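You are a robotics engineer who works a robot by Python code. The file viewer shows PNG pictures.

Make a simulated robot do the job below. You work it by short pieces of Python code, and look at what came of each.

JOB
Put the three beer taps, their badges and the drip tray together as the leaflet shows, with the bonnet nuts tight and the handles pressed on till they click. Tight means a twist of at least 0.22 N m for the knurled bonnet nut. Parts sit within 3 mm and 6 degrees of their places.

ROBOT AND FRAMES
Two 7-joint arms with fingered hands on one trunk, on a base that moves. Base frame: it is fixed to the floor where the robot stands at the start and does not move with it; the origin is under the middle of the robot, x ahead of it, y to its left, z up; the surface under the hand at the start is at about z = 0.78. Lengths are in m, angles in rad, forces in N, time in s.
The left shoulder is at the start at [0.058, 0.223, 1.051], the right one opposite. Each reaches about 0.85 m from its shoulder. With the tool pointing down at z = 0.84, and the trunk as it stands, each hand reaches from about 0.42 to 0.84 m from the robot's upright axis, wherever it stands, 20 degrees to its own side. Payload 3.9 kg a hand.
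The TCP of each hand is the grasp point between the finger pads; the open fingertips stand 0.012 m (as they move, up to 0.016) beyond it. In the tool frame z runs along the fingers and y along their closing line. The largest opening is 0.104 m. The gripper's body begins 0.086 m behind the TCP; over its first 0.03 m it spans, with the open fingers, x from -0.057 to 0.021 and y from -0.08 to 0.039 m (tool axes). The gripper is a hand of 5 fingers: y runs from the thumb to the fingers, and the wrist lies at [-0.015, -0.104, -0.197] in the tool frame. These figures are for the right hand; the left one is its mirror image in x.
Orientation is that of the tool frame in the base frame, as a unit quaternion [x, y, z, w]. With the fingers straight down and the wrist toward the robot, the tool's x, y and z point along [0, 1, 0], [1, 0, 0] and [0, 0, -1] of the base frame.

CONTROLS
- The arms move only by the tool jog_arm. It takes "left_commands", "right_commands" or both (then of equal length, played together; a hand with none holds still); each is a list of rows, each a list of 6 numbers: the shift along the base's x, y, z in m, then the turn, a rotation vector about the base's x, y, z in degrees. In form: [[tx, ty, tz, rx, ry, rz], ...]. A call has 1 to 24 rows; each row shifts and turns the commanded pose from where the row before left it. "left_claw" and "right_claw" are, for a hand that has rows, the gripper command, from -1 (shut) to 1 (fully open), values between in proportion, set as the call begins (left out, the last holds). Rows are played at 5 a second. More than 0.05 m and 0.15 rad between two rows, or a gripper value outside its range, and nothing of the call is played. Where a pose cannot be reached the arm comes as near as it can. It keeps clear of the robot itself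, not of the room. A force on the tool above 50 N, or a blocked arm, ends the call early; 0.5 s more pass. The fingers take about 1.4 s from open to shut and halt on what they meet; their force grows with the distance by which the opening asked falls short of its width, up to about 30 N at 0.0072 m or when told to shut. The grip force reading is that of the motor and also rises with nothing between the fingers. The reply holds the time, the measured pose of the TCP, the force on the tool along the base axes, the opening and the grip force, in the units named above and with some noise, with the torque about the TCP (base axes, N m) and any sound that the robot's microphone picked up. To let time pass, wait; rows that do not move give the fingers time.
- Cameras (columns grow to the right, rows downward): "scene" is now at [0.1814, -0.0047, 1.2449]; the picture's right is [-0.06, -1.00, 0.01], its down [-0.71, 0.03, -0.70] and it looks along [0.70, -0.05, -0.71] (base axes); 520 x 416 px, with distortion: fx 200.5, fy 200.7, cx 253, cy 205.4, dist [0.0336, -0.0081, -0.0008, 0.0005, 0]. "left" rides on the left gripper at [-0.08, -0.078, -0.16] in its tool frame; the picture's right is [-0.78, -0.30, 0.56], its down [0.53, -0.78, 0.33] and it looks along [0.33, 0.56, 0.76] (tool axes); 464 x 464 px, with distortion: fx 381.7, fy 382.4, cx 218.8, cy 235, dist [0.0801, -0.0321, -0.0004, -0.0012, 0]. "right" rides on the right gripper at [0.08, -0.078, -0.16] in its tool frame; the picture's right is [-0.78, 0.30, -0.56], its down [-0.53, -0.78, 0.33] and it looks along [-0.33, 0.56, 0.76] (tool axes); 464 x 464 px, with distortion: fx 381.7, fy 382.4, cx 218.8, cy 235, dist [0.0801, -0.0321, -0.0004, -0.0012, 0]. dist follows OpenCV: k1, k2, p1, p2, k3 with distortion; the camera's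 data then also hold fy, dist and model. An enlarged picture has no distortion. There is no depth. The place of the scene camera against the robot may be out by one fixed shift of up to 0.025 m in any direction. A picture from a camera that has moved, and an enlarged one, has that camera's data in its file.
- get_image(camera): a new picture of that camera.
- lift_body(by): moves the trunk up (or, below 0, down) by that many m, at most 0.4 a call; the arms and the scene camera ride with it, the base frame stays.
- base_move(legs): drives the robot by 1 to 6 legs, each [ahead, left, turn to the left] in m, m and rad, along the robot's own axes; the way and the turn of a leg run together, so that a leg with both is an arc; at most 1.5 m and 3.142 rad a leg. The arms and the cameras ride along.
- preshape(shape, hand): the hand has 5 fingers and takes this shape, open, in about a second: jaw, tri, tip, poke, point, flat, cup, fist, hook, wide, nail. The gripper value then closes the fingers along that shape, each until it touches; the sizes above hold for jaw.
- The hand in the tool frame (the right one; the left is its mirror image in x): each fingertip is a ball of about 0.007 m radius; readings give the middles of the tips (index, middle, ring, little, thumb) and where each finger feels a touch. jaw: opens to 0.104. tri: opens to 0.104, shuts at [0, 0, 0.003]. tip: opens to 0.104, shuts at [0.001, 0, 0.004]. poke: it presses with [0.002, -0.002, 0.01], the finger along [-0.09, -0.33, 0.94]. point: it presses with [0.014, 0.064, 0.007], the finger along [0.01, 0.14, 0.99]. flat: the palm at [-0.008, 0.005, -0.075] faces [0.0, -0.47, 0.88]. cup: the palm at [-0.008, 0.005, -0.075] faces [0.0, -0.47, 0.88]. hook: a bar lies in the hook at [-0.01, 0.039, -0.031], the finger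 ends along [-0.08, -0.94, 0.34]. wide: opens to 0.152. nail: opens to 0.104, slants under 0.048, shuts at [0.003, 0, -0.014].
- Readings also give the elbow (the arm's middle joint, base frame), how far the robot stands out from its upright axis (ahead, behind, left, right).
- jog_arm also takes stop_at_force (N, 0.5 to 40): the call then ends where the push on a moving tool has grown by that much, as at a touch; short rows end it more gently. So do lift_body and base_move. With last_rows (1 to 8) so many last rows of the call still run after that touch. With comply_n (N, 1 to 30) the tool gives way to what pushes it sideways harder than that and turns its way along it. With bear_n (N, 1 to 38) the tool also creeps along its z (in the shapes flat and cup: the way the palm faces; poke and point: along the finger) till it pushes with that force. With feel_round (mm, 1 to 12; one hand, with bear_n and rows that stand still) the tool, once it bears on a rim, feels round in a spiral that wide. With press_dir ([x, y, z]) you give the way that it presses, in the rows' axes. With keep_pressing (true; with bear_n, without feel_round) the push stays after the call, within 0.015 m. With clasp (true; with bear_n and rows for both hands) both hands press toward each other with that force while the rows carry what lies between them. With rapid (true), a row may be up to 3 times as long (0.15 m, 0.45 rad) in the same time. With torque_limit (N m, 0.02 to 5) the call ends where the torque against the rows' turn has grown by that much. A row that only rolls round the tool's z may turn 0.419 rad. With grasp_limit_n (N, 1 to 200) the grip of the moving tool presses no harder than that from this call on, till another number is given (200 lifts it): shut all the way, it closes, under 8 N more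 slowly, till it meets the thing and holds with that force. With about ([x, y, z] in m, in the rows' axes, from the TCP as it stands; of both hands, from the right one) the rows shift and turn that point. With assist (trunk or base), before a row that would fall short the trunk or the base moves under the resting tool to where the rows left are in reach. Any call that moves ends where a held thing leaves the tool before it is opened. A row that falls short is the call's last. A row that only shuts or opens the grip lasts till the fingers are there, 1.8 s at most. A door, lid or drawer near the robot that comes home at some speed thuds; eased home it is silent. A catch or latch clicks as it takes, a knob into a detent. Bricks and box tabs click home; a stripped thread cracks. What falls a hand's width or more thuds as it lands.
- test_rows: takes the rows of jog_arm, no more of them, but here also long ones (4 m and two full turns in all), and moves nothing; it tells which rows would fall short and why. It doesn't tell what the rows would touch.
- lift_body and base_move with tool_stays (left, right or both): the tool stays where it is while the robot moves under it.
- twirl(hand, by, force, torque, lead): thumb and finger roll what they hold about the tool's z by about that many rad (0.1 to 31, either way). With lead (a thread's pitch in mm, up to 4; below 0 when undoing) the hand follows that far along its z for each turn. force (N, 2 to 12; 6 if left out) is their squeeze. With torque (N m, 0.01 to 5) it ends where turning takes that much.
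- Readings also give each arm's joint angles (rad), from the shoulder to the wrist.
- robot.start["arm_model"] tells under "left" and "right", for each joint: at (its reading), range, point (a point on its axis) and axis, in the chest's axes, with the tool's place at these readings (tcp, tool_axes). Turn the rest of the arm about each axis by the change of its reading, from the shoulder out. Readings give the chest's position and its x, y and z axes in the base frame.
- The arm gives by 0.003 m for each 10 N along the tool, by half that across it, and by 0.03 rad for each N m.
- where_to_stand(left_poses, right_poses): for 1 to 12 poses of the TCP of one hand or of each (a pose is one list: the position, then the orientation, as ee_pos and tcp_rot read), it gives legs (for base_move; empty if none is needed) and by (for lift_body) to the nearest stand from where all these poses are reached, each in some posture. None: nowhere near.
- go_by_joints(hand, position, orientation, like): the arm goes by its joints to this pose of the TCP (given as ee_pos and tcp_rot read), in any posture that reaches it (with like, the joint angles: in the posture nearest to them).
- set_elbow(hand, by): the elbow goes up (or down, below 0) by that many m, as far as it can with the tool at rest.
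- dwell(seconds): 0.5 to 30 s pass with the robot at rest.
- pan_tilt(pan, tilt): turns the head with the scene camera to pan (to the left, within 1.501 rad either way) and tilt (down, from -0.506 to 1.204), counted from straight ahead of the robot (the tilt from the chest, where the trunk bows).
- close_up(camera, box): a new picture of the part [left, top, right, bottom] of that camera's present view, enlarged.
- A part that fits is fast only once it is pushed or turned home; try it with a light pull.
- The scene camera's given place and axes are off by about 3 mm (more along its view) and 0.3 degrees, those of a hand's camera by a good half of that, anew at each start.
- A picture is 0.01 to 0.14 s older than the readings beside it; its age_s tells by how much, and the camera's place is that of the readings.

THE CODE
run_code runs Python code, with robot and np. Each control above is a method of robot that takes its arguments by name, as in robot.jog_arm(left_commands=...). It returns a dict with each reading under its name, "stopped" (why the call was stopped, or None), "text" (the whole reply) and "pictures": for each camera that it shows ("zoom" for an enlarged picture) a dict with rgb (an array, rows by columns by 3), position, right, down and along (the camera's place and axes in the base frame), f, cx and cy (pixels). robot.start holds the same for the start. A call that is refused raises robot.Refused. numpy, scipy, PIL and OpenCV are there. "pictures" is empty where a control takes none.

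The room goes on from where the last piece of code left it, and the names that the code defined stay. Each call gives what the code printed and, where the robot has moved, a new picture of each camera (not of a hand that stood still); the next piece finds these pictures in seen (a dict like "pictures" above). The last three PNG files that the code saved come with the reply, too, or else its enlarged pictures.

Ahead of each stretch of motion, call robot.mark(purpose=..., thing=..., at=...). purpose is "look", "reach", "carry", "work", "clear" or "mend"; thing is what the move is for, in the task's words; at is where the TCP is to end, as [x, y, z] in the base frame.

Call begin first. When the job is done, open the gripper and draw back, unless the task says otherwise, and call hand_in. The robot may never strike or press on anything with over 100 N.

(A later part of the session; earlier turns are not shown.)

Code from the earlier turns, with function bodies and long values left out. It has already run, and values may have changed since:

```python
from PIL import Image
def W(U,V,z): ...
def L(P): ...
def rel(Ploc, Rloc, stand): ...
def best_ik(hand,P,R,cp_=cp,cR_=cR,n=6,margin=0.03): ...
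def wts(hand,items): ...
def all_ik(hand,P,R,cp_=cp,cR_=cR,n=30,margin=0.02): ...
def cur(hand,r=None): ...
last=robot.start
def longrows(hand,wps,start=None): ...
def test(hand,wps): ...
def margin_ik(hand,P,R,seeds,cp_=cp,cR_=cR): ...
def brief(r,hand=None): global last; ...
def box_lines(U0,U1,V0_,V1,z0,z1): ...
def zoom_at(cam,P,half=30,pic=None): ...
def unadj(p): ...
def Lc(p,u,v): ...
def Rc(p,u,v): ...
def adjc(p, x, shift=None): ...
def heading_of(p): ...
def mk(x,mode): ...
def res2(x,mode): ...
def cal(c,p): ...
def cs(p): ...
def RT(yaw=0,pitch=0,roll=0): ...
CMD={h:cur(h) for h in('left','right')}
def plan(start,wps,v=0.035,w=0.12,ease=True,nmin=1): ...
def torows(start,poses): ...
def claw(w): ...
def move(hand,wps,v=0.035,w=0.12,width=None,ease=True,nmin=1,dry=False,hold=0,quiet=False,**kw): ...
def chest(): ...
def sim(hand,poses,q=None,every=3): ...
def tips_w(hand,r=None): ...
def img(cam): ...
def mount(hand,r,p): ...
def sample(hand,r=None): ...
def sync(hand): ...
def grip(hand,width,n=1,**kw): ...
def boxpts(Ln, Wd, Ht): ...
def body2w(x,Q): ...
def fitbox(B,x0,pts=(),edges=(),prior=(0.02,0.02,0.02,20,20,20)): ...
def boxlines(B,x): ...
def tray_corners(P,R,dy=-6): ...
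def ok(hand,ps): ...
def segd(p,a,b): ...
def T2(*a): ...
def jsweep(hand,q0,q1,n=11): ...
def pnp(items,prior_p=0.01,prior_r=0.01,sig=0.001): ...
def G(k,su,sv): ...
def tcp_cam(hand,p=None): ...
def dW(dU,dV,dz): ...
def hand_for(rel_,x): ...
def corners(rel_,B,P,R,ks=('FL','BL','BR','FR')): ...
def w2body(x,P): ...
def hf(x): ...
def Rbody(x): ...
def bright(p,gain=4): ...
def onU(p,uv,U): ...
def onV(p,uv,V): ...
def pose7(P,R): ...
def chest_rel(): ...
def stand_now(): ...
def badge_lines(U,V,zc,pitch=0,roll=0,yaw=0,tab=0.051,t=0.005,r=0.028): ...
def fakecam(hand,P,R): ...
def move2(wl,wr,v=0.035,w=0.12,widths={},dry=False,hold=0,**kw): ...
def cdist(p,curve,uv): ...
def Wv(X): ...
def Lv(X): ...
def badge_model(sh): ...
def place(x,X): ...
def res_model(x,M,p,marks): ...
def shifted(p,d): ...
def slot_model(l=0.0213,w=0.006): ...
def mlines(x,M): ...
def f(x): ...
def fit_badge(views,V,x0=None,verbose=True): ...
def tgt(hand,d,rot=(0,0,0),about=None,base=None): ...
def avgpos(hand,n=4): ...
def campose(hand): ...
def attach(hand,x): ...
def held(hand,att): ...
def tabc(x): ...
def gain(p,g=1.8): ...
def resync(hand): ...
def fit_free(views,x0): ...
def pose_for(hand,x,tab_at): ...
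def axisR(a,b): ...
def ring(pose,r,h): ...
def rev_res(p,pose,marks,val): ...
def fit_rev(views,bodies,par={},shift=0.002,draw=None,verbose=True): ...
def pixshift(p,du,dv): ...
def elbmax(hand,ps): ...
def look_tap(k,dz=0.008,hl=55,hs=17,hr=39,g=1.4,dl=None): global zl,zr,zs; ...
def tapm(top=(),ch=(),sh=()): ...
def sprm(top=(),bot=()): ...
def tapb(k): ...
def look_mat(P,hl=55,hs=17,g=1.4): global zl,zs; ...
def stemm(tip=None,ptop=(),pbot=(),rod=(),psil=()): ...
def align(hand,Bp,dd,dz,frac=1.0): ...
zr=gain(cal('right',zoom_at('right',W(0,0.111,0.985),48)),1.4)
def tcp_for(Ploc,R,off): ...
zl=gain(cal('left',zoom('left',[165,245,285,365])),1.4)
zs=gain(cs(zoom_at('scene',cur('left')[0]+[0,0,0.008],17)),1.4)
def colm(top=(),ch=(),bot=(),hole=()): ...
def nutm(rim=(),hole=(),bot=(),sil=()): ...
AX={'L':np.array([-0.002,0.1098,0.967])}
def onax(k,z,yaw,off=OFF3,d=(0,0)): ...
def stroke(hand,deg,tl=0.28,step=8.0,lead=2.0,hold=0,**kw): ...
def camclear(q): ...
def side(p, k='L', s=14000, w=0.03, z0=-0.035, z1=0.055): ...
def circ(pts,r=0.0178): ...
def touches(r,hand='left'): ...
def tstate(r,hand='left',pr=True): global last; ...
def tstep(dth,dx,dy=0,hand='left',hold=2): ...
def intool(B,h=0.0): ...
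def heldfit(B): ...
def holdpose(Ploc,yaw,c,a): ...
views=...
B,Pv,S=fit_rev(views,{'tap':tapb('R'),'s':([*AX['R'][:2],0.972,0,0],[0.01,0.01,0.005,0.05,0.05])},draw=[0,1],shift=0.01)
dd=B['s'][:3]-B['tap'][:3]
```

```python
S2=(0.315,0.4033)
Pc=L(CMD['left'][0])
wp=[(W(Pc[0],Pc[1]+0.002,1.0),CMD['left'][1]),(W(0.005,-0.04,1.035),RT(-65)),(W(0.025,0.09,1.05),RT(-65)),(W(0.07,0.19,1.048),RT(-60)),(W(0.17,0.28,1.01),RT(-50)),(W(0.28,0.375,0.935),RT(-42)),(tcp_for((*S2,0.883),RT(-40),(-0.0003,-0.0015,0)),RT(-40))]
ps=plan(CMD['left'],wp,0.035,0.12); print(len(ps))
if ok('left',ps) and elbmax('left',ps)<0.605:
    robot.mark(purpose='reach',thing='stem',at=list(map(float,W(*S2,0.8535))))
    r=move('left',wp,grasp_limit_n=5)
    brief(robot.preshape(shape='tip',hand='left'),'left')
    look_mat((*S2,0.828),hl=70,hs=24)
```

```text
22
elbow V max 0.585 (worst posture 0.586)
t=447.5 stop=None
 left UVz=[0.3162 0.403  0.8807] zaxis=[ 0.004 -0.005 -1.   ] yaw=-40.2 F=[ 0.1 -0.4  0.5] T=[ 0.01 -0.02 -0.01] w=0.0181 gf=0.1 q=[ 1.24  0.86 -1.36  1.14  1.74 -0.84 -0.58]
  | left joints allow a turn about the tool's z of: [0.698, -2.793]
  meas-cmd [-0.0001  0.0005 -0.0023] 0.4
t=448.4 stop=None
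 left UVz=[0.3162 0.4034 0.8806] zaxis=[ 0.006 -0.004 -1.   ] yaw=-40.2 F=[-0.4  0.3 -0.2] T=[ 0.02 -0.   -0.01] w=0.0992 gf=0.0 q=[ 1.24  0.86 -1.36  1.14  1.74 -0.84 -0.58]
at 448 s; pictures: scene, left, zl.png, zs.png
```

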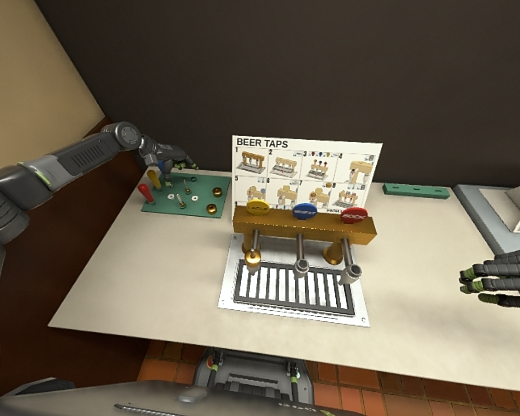

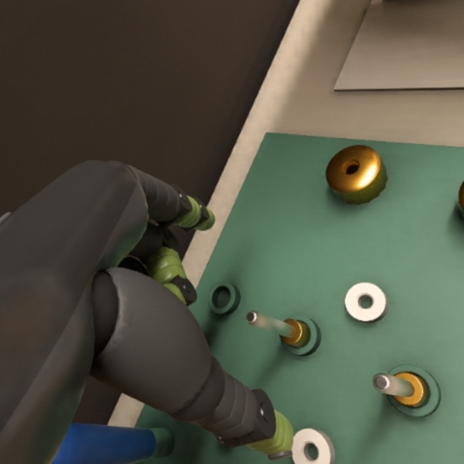

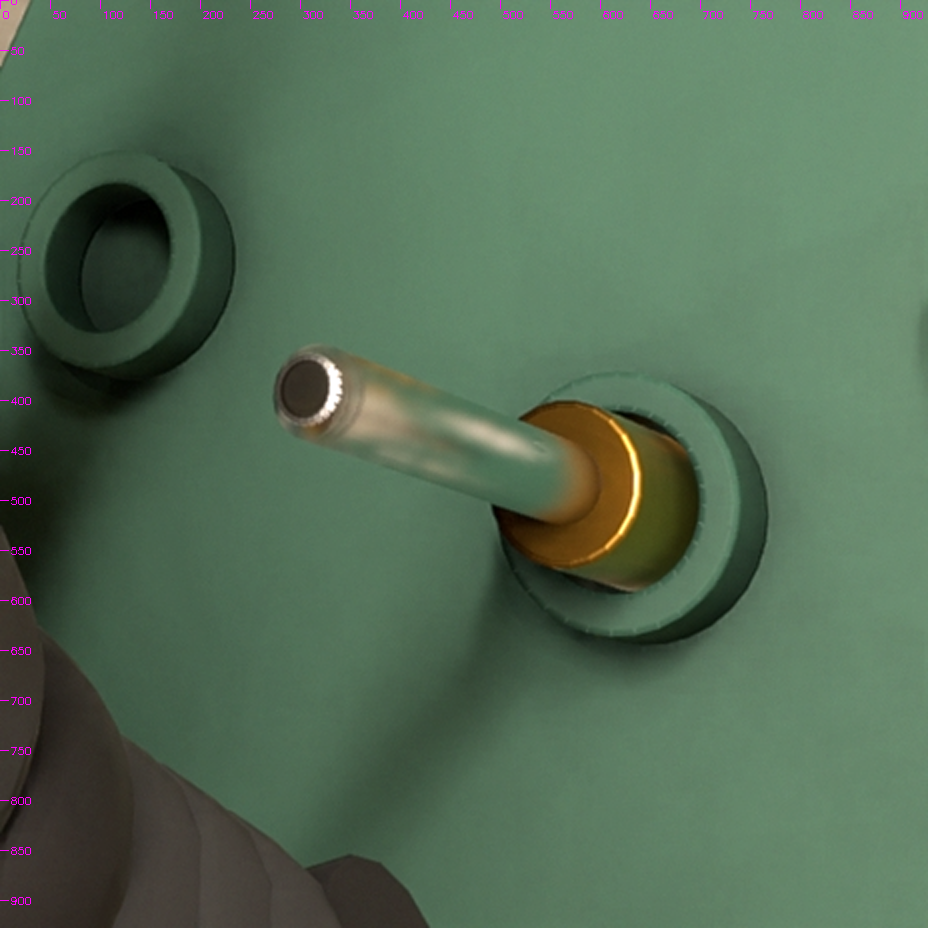

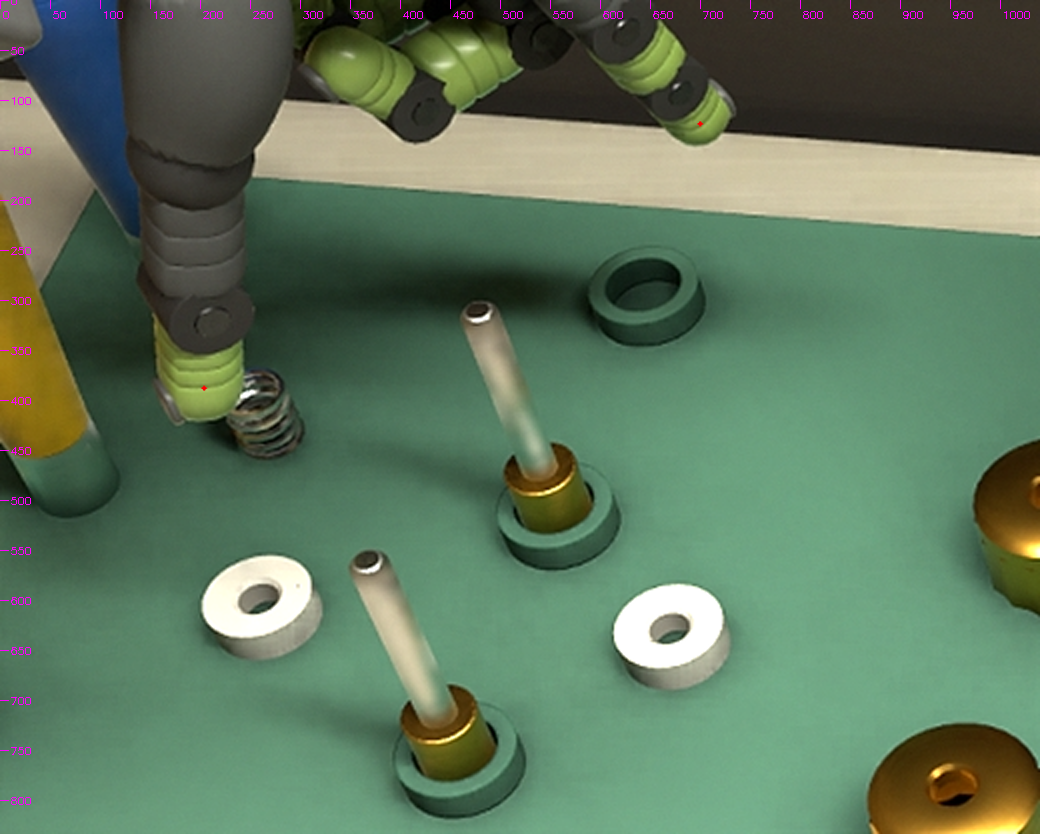

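```python
views=[(zl,{'s':stemm(tip=(305,389),ptop=[(570,401),(620,422),(640,480),(622,537),(565,568),(515,550),(530,411)],rod=[(400,371),(480,406),(380,458),(470,490)])}),
(zs,{'s':stemm(tip=(477,309),ptop=[(503,470),(540,496),(578,465),(560,444)],rod=[(477,370),(505,440),(515,360),(545,430)])})]
B,Pv,S=fit_rev(views,{'s':([*S2,0.7895,0,0],[0.01,0.01,0.0007,0.005,0.005])})
P,R=tcp_cam('left'); Pt=L(P); top=B['s'][:3]+axisR(*B['s'][3:])[:,2]*0.060
want=Lv(np.array([R@np.array([-0.0002,-0.0015,0])+P]))[0]
d=top[:2]-want[:2]; print('tcp',Pt,'d',np.round(d,4),'cmd',L(CMD['left'][0]))
dz=0.8535-Pt[2]
r=move('left',[tgt('left',(d[0]*0.7,d[1]*0.7,-0.006)),tgt('left',(d[0],d[1],dz*0.6)),tgt('left',(d[0],d[1],dz-0.0005))],v=0.005,width=0.02,stop_at_force=3)
print(np.round(last['left_fingertips'],4))
look_mat((*S2,0.845),hl=55,hs=17)
```

```text
s [0.316  0.4008 0.7907] lean deg [-0.5 -0.1]
{} shifts [ 0.0007 -0.0035 -0.0013] rms 2.62
tcp [0.3163 0.4011 0.882 ] d [ 0.0004 -0.0012] cmd [0.3163 0.4026 0.883 ]
t=450.6 stop=None
 left UVz=[0.3155 0.4011 0.8516] zaxis=[ 0.004 -0.005 -1.   ] yaw=-40.2 F=[0.9 0.5 0.1] T=[-0.01  0.02  0.02] w=0.0177 gf=0.0 q=[ 1.18  0.83 -1.35  1.1   1.74 -0.8  -0.63]
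  | left joints allow a turn about the tool's z of: [0.698, -2.618]
  meas-cmd [-0.0013 -0.0003 -0.0024] 0.4
[[-0.0012  0.0164  0.0034]
 [ 0.0087 -0.0036 -0.0478]
 [ 0.025  -0.0071 -0.0561]
 [ 0.0361 -0.0078 -0.0617]
 [ 0.0005 -0.0177  0.0028]]
at 451 s; pictures: scene, left, zl.png, zs.png
```

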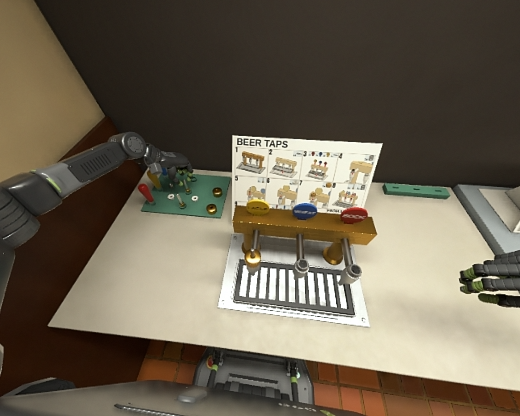

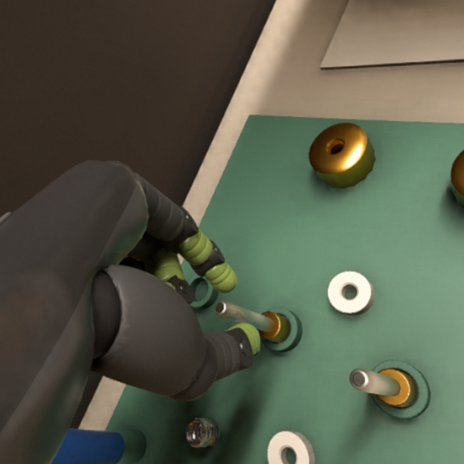

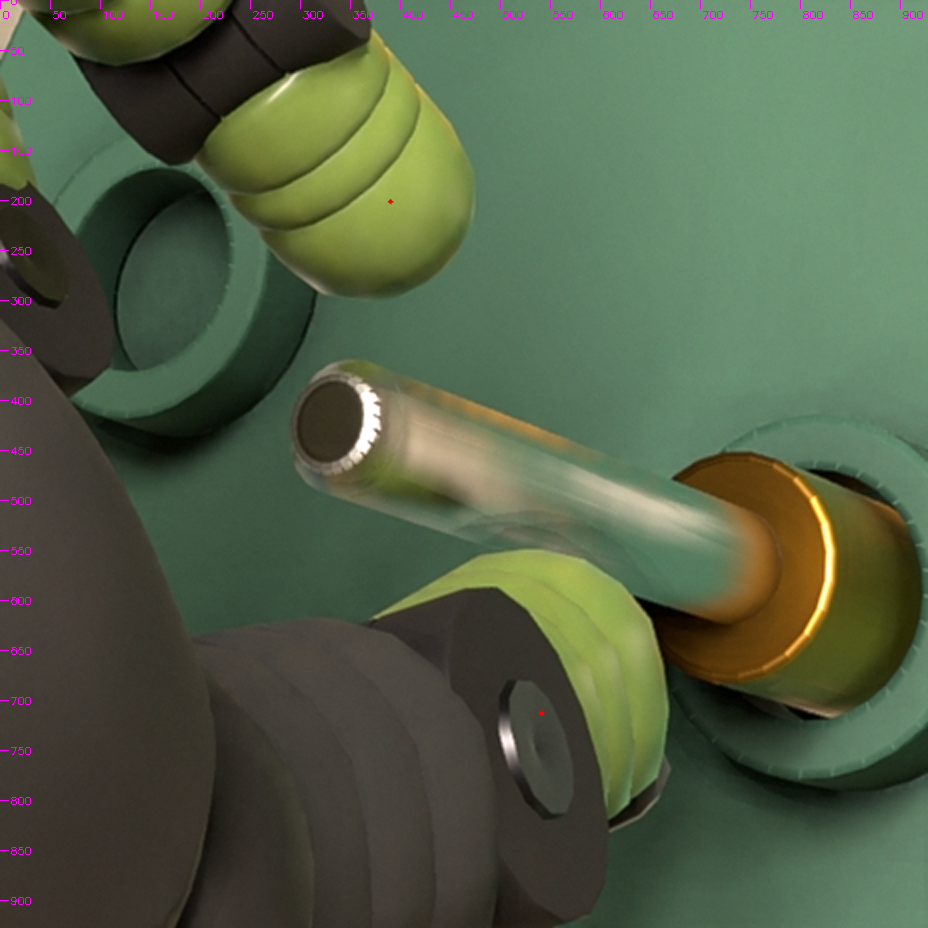

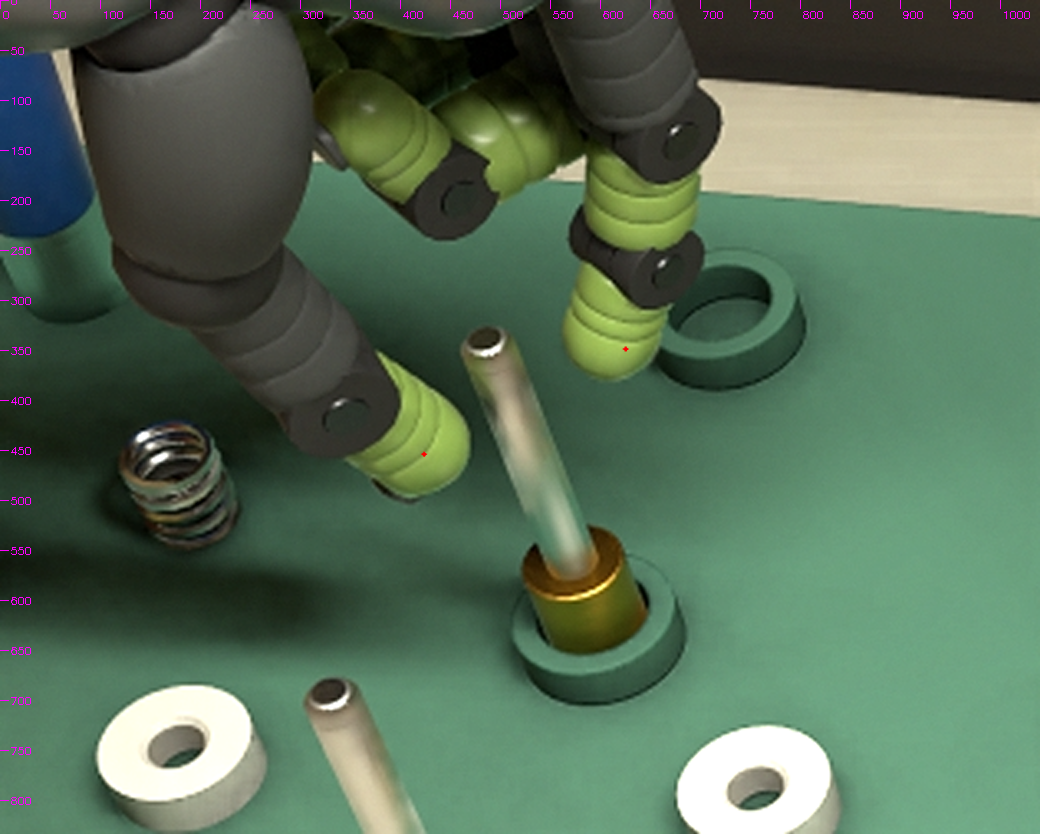

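```python
r=move('left',[tgt('left',(0.0008,0.0007,0.0005))],ease=False,width=0,hold=5,grasp_limit_n=5)
print(np.round(last['left_fingertips'],4))
look_mat((*S2,0.845),hl=55,hs=17)
```

```text
t=452.3 stop=None
 left UVz=[0.3153 0.4014 0.8526] zaxis=[ 0.006 -0.004 -1.   ] yaw=-40.2 F=[-0.5  0.5 -0.3] T=[ 0.01 -0.02  0.  ] w=0.0049 gf=5.2 q=[ 1.18  0.83 -1.35  1.09  1.74 -0.8  -0.63]
  | left_mean force: [-0.24, -0.11, 0.23]
  | left_touch: [[0.0, 0.0039, 0.004], -, -, -, [-0.0004, -0.0035, 0.0035]]
  | right_mean force: [0.08, -0.35, -0.03]
  | left joints allow a turn about the tool's z of: [0.698, -2.618]
  meas-cmd [-0.0022 -0.0008 -0.0019] 0.44
[[-0.0008  0.0084  0.0035]
 [ 0.008  -0.0024 -0.0553]
 [ 0.0249 -0.0056 -0.0616]
 [ 0.0357 -0.007  -0.068 ]
 [-0.0006 -0.0091  0.0036]]
at 452 s; pictures: scene, left, zl.png, zs.png
```

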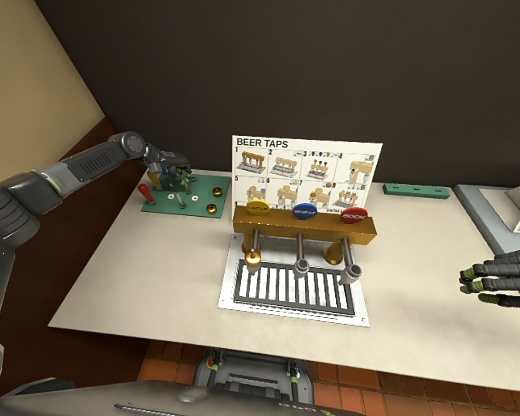

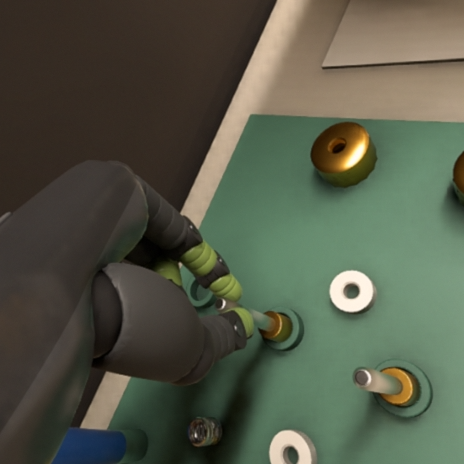

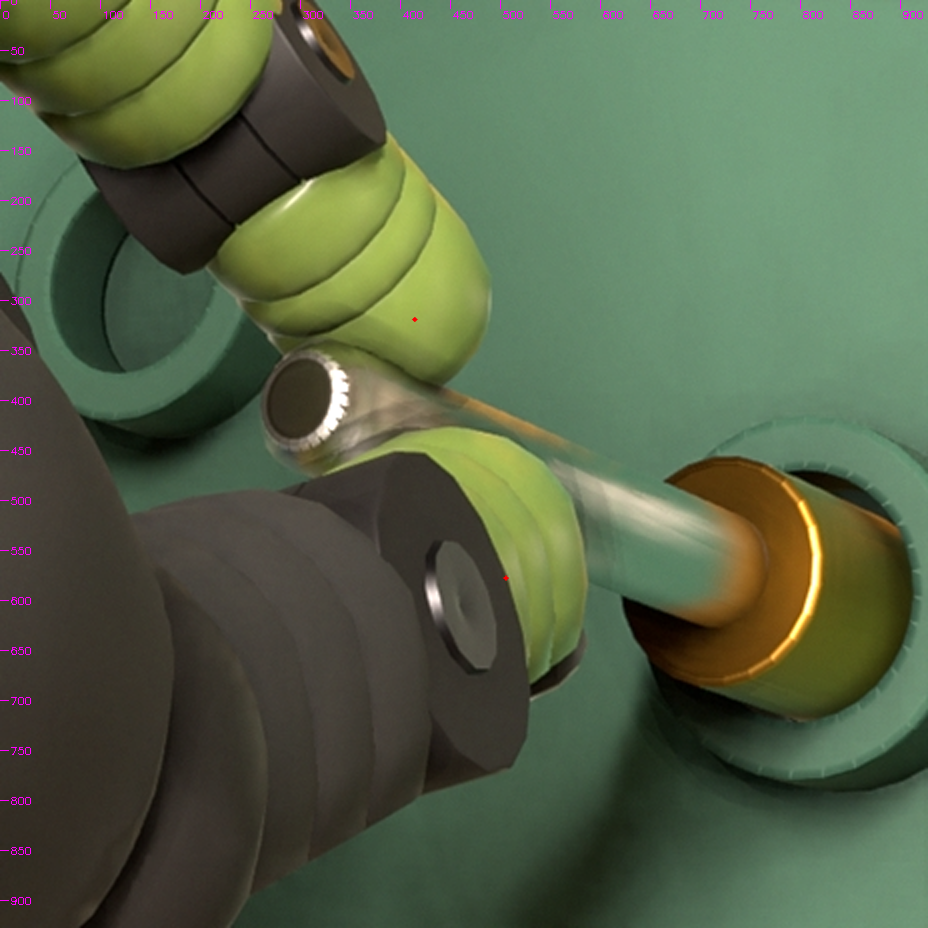

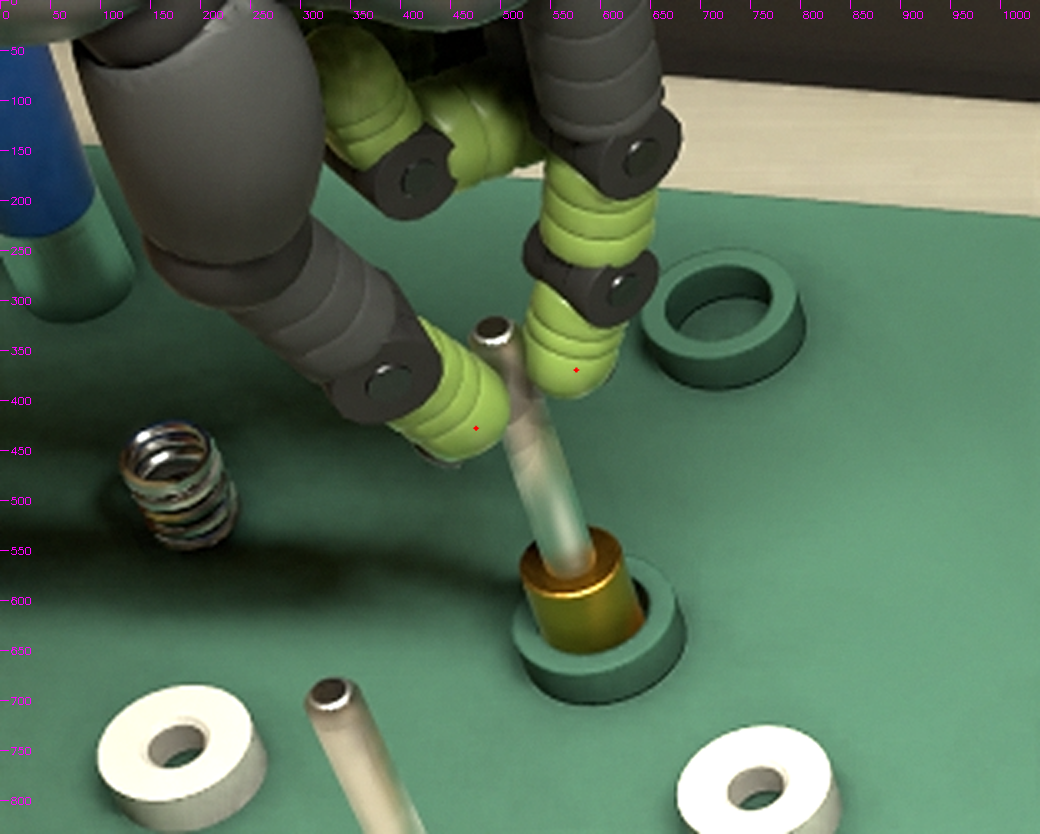

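```python
zl_prev=zl
robot.mark(purpose='carry',thing='stem',at=list(map(float,W(*AX['R'][:2],1.006))))
r=move('left',[tgt('left',(0,0,0.012)),tgt('left',(0,0,0.03))],v=0.008)
Pt=L(tcp_cam('left')[0]); look_mat((Pt[0],Pt[1],Pt[2]-0.025),hl=70,hs=20)
```

```text
t=453.9 stop=None
 left UVz=[0.3163 0.4016 0.8826] zaxis=[ 0.006 -0.004 -1.   ] yaw=-40.2 F=[-0.2  0.1 -0.4] T=[ 0.01 -0.02  0.03] w=0.0048 gf=4.6 q=[ 1.25  0.86 -1.38  1.15  1.74 -0.84 -0.58]
  | left_touch: [[-0.0001, 0.0041, 0.004], -, -, -, [-0.0004, -0.0026, 0.0028]]
  | left joints allow a turn about the tool's z of: [0.698, -2.793]
  meas-cmd [-0.0013 -0.0005 -0.0019] 0.44
at 454 s; pictures: scene, left, zl.png, zs.png
```

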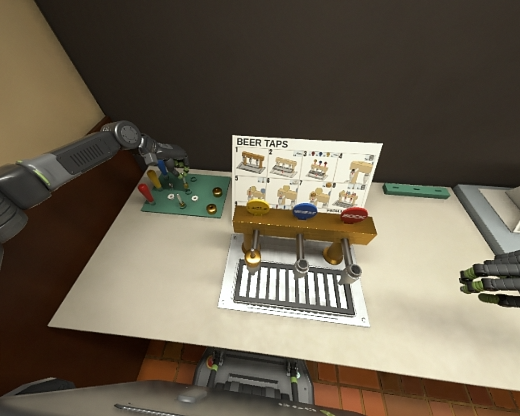

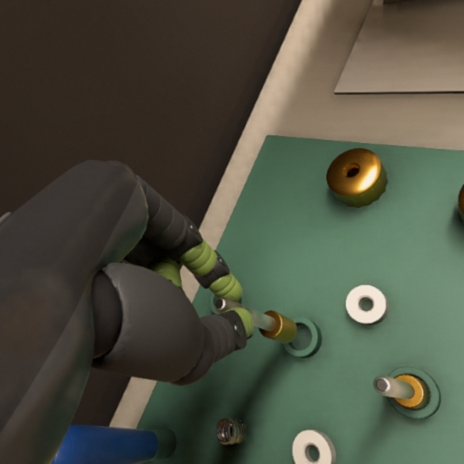

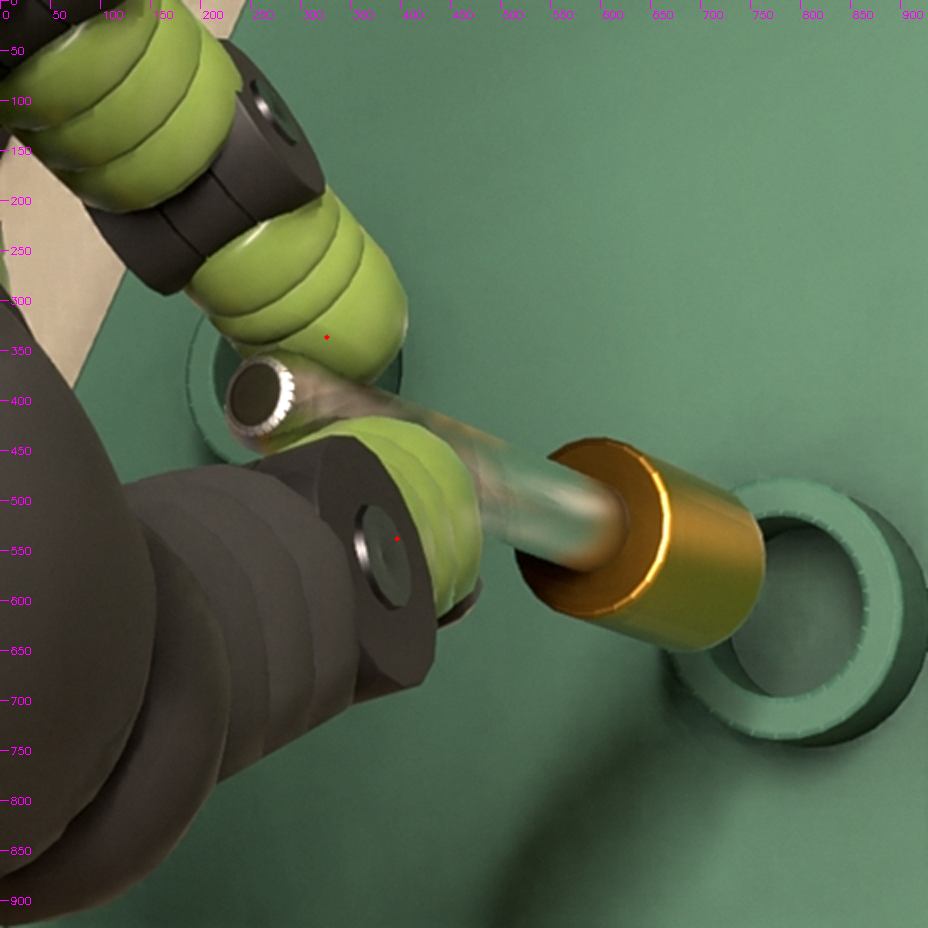

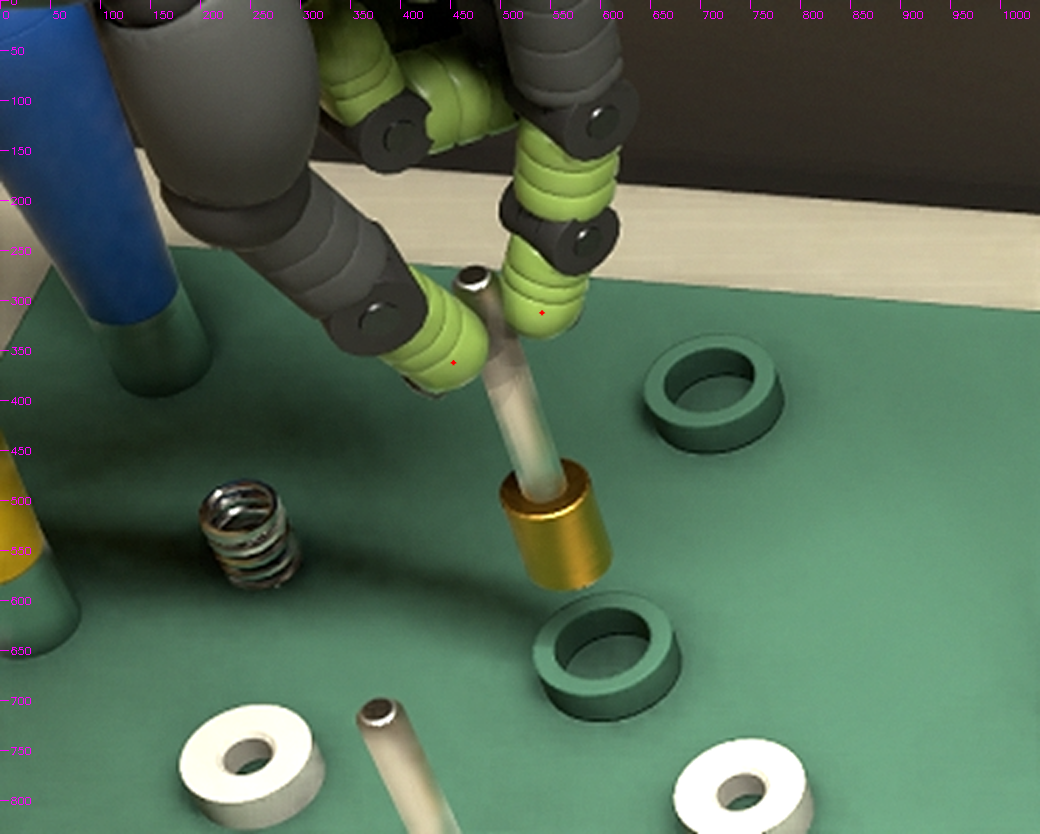

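```python
views=[(zl,{'s':stemm(tip=(255,395),ptop=[(600,438),(648,458),(669,520),(648,583),(590,617),(540,603),(515,555),(560,449)],pbot=[(765,560),(755,520),(745,620),(695,652)],rod=[(420,409),(520,450),(490,541),(550,565)])}),
(zs,{'s':stemm(tip=(474,276),ptop=[(499,494),(535,519),(589,485),(575,462)],pbot=[(611,555),(560,590),(590,582),(528,575)],rod=[(490,410),(510,465),(535,380),(555,445)])})]
B,Pv,S=fit_rev(views,{'s':([Pt[0],Pt[1],Pt[2]-0.063,0,0],[0.01,0.01,0.002,0.1,0.1])}); c,a=heldfit(B['s']); print(np.round(c,4),np.round(np.degrees(a[:2]),1), intool(B['s'],0.06))
AX['R']=np.array([-0.0012,-0.110,0.967])
hov=holdpose((*AX['R'][:2],0.9755),-65,c,a); print(L(hov[0]))
wp=[(W(0.30,0.39,0.93),RT(-42)),(W(0.22,0.32,1.0),RT(-50)),(W(0.13,0.24,1.055),RT(-58)),(W(0.06,0.16,1.067),RT(-65)),(W(0.04,0.05,1.065),hov[1]),(W(0.012,-0.07,1.058),hov[1]),hov]
ps=plan(CMD['left'],wp,0.032,0.12); print(len(ps))
if ok('left',ps) and elbmax('left',ps)<0.605:
    r=move('left',wp,v=0.032)
    look_tap('R',dz=0.02,hl=75,hs=17,hr=75,dl=0.03)
    Image.fromarray(side(zr,'R',s=17000,w=0.03,z0=-0.02,z1=0.065)).save('zs.png')
```

```text
s [0.3118 0.402  0.8268] lean deg [ 1.4 -0.8]
{} shifts [0.0001 0.0003 0.001 ] rms 2.55
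[-0.0025 -0.0035  0.0584] [-0.4 -2.1] (array([-0.0021, -0.0013, -0.0015]), array([-0.4, -2.1]))
[ 0.0013 -0.1104  1.034 ]
24
elbow V max 0.583 (worst posture 0.584)
t=459.0 stop=None
 left UVz=[-0.0015 -0.1095  1.0345] zaxis=[ 0.019 -0.033 -0.999] yaw=-64.8 F=[ 1.1  0.4 -1.7] T=[ 0.03 -0.02 -0.01] w=0.0048 gf=5.0 q=[ 1.61 -0.   -1.51  1.96  1.08 -1.18  0.93]
  | left_touch: [[0.0001, 0.0039, 0.0045], -, -, -, [0.0001, -0.0033, 0.0029]]
  | left joints allow a turn about the tool's z of: [2.094, -1.222]
  meas-cmd [-0.0028  0.0009  0.0005] 0.3
at 459 s; pictures: scene, left, zl.png, zr.png, zs.png
```

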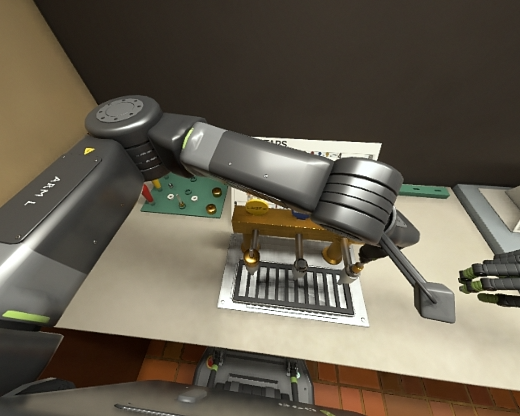

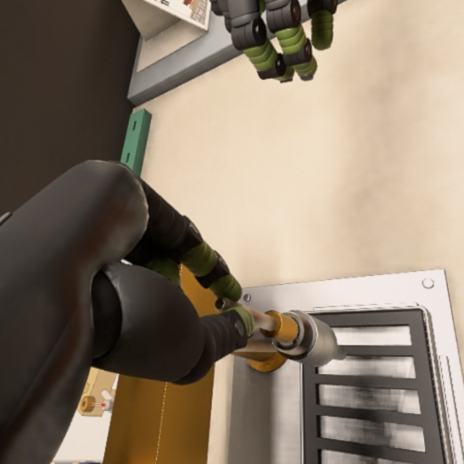

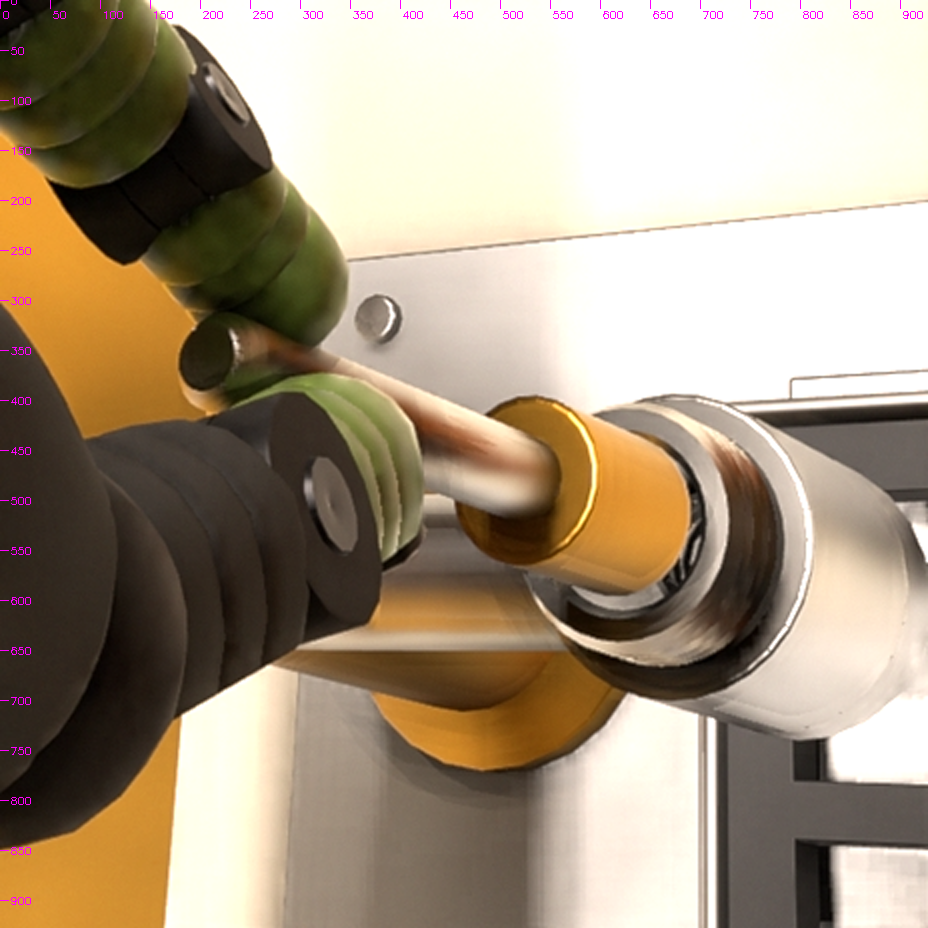

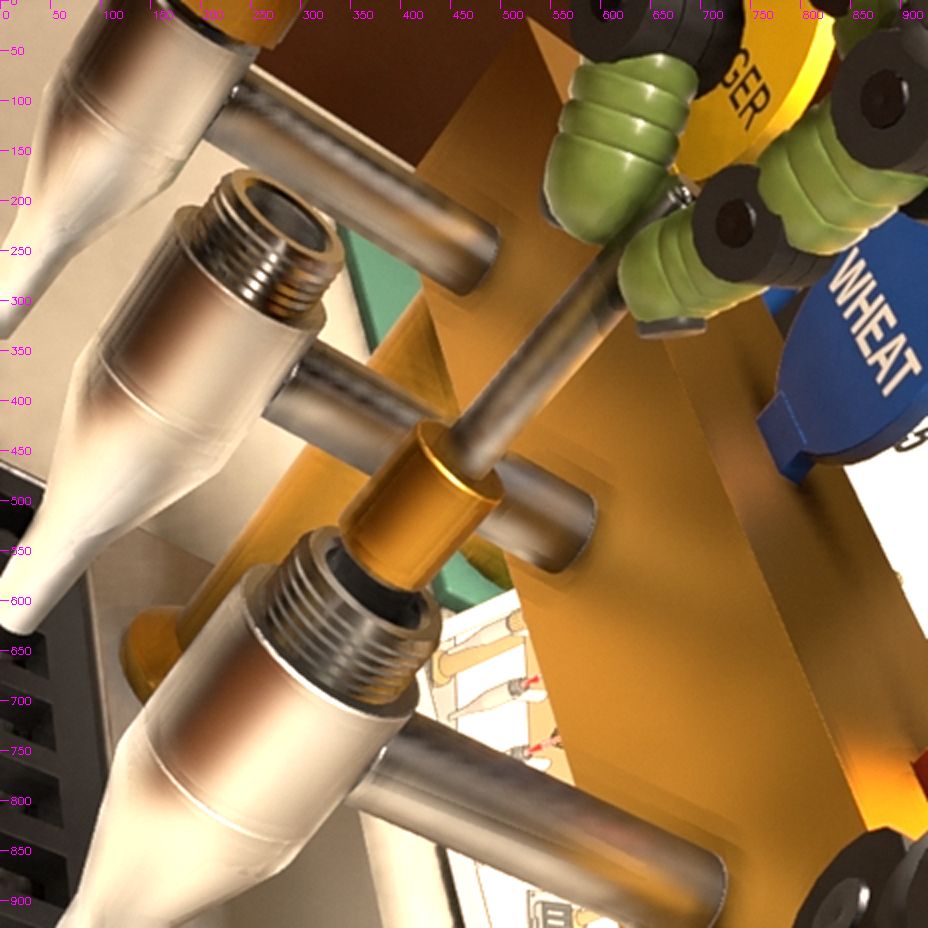

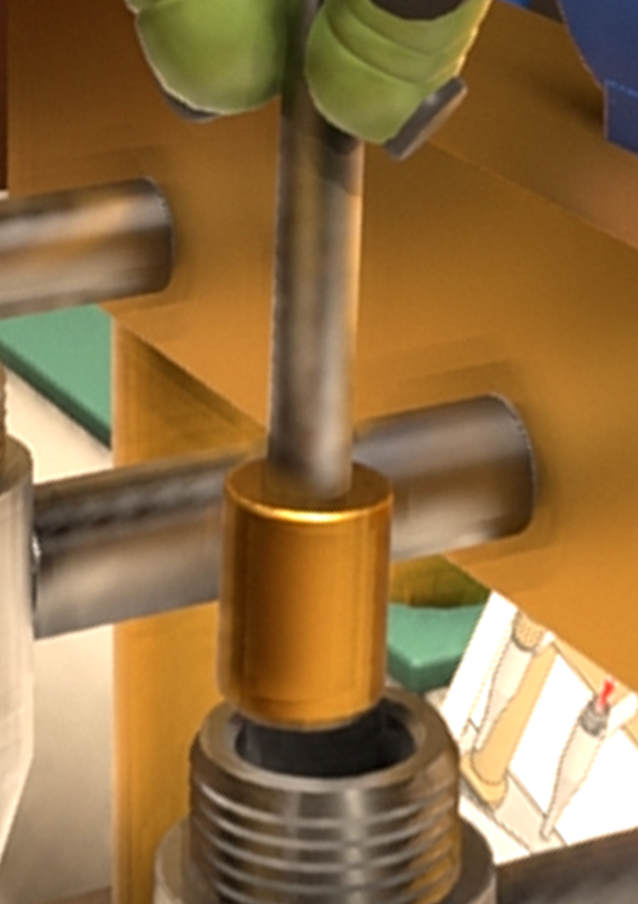

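```python
views=[(zl,{'tap':tapm(top=[(620,406),(680,425),(718,475),(728,535),(705,605),(660,635),(600,638),(560,620)],ch=[(665,445),(695,478),(706,520),(690,580),(630,611),(585,603)],sh=[(680,394),(755,415),(800,470),(812,540),(790,630),(740,683),(660,698),(590,672)]),
 's':stemm(tip=(207,356),ptop=[(535,396),(580,415),(600,472),(580,535),(525,564),(480,550),(456,505),(495,408)],pbot=[(691,510),(682,470),(672,565),(625,593)],rod=[(380,374),(460,407),(440,494),(490,512)])}),
(zr,{'tap':tapm(top=[(311,536),(335,526),(441,625),(425,648),(380,638),(330,598),(310,560)],ch=[(326,548),(432,622),(412,631),(370,615),(335,580)],sh=[(245,585),(250,625),(300,680),(360,712),(400,716),(418,700)]),
 's':stemm(tip=(682,190),ptop=[(418,428),(435,420),(440,468),(480,497),(502,495)],pbot=[(339,527),(355,558),(390,584),(422,588)],rod=[(500,367),(560,298),(540,398),(590,343)],psil=[(380,468),(460,546)])})]
B,Pv,S=fit_rev(views,{'tap':tapb('R'),'s':([*AX['R'][:2],0.972,0,0],[0.01,0.01,0.005,0.1,0.1])},draw=[0,1],shift=0.01)
dd=B['s'][:3]-B['tap'][:3]; print('stem - tap',np.round(dd,4)); print(intool(B['s'],0),intool(B['s'],0.065))
```

```text
tap [-0.0007 -0.1105  0.9682] lean deg [-0. -0.]
s [-0.0032 -0.1103  0.9729] lean deg [1.5 0.4]
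{} shifts [-0.0031 -0.0057  0.0069] rms 3.08
stem - tap [-0.0025  0.0002  0.0047]
(array([-0.0028, -0.0029,  0.0607]), array([-1.5, -2.5])) (array([-0.0011, -0.    , -0.0042]), array([-1.5, -2.5]))
at 459 s; pictures: f0.png, f1.png
```

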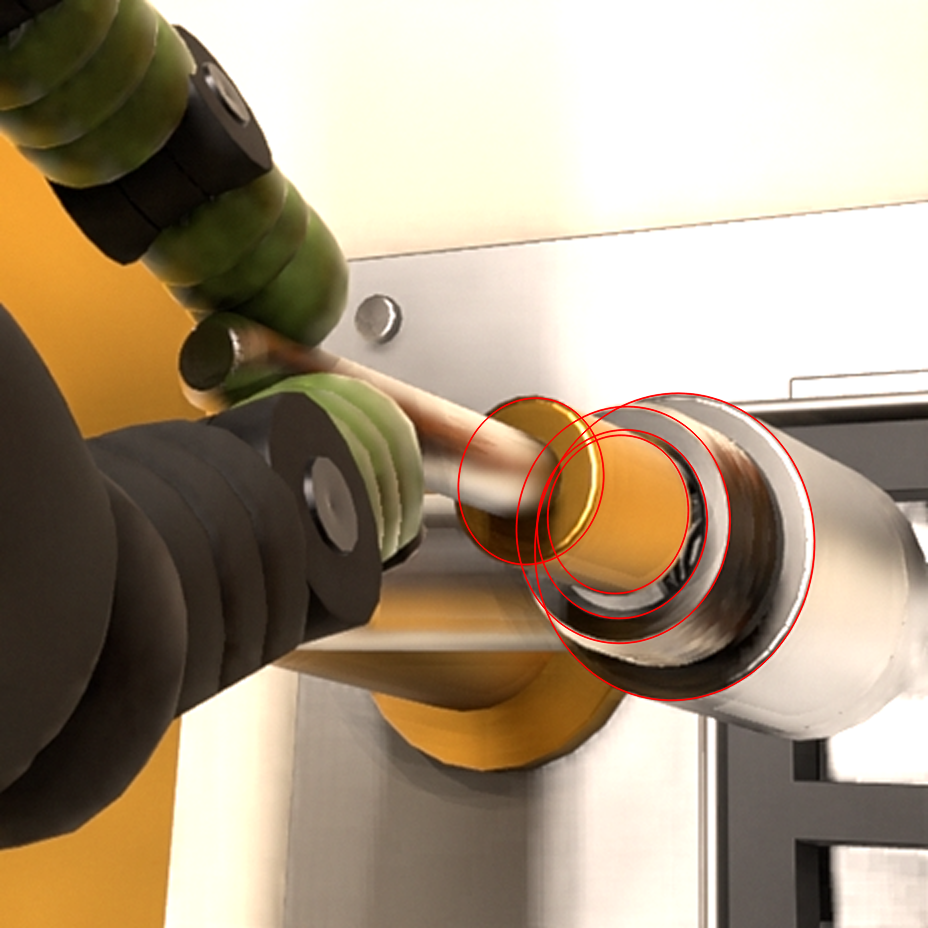

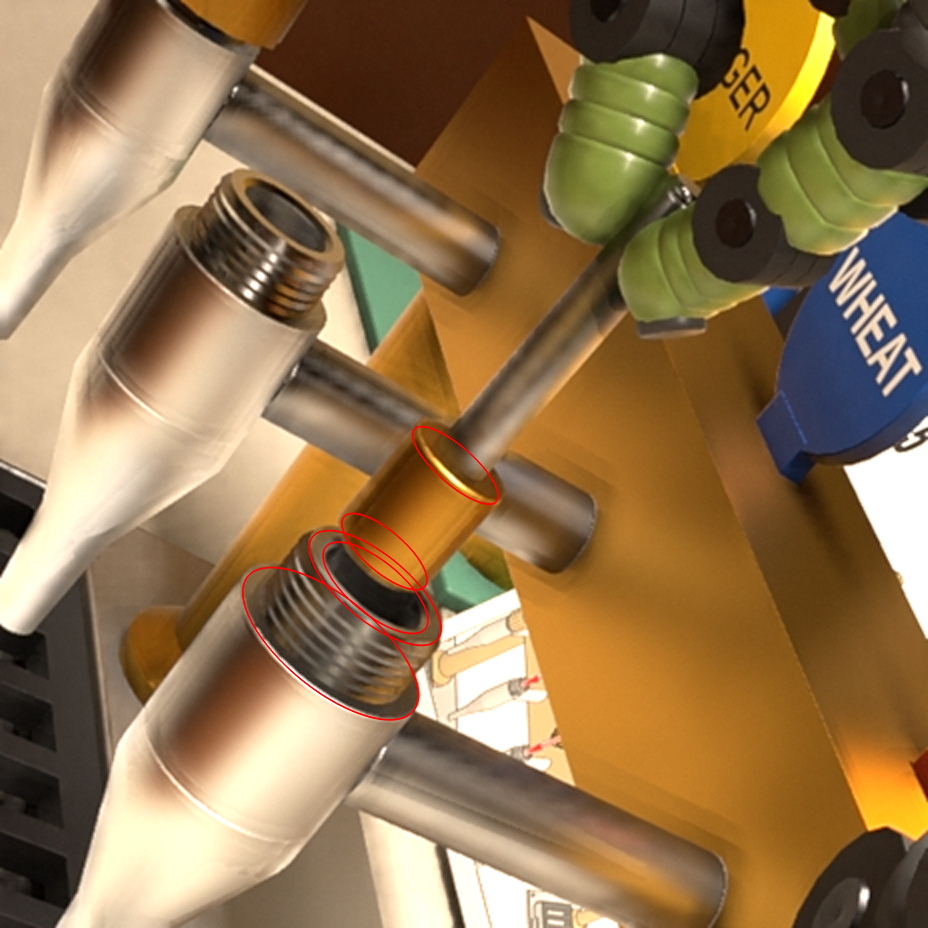

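```python
a1=align('left',B['s'],(-0.002,0.0002),-0.0025)
a2=tgt('left',(0,0,-0.006),base=a1); a3=tgt('left',(0,0,-0.031),base=a1)
z0=L(tcp_cam('left')[0])[2]
r=move('left',[a1],v=0.002,w=0.02,ease=False,stop_at_force=2.5,quiet=True)
if not r['stopped']: r=move('left',[a2,a3],v=0.003,ease=False,stop_at_force=2.5)
print('descended',z0-L(tcp_cam('left')[0])[2])
look_tap('R',dz=0.02,hl=75,hs=17,hr=75,dl=0.02)
Image.fromarray(side(zr,'R',s=17000,w=0.03,z0=-0.02,z1=0.065)).save('zs.png')
```

```text
t=462.7 stop=stopped in row 11 (left hand): the force on the tool changed by as much as was asked; the commanded pose now lies on the row's line, as far along as the tool got
 left UVz=[ 0.001  -0.1104  1.0059] zaxis=[ 0.049 -0.027 -0.998] yaw=-64.8 F=[-0.7 -0.   0.2] T=[-0.01 -0.03  0.03] w=0.0053 gf=4.9 q=[ 1.58 -0.01 -1.57  1.97  0.99 -1.16  0.96]
  | left_touch: [[0.0007, 0.0038, 0.0038], -, -, -, [-0.0003, -0.0036, 0.0028]]
  | left joints allow a turn about the tool's z of: [2.094, -1.222]
  | stopped in row 11 (left hand): the force on the tool changed by as much as was asked; the commanded pose now lies on the row's line, as far along as the tool got
  meas-cmd [0. 0. 0.] 0.0
descended 0.025872817120240255
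at 463 s; pictures: scene, left, zl.png, zr.png, zs.png
```

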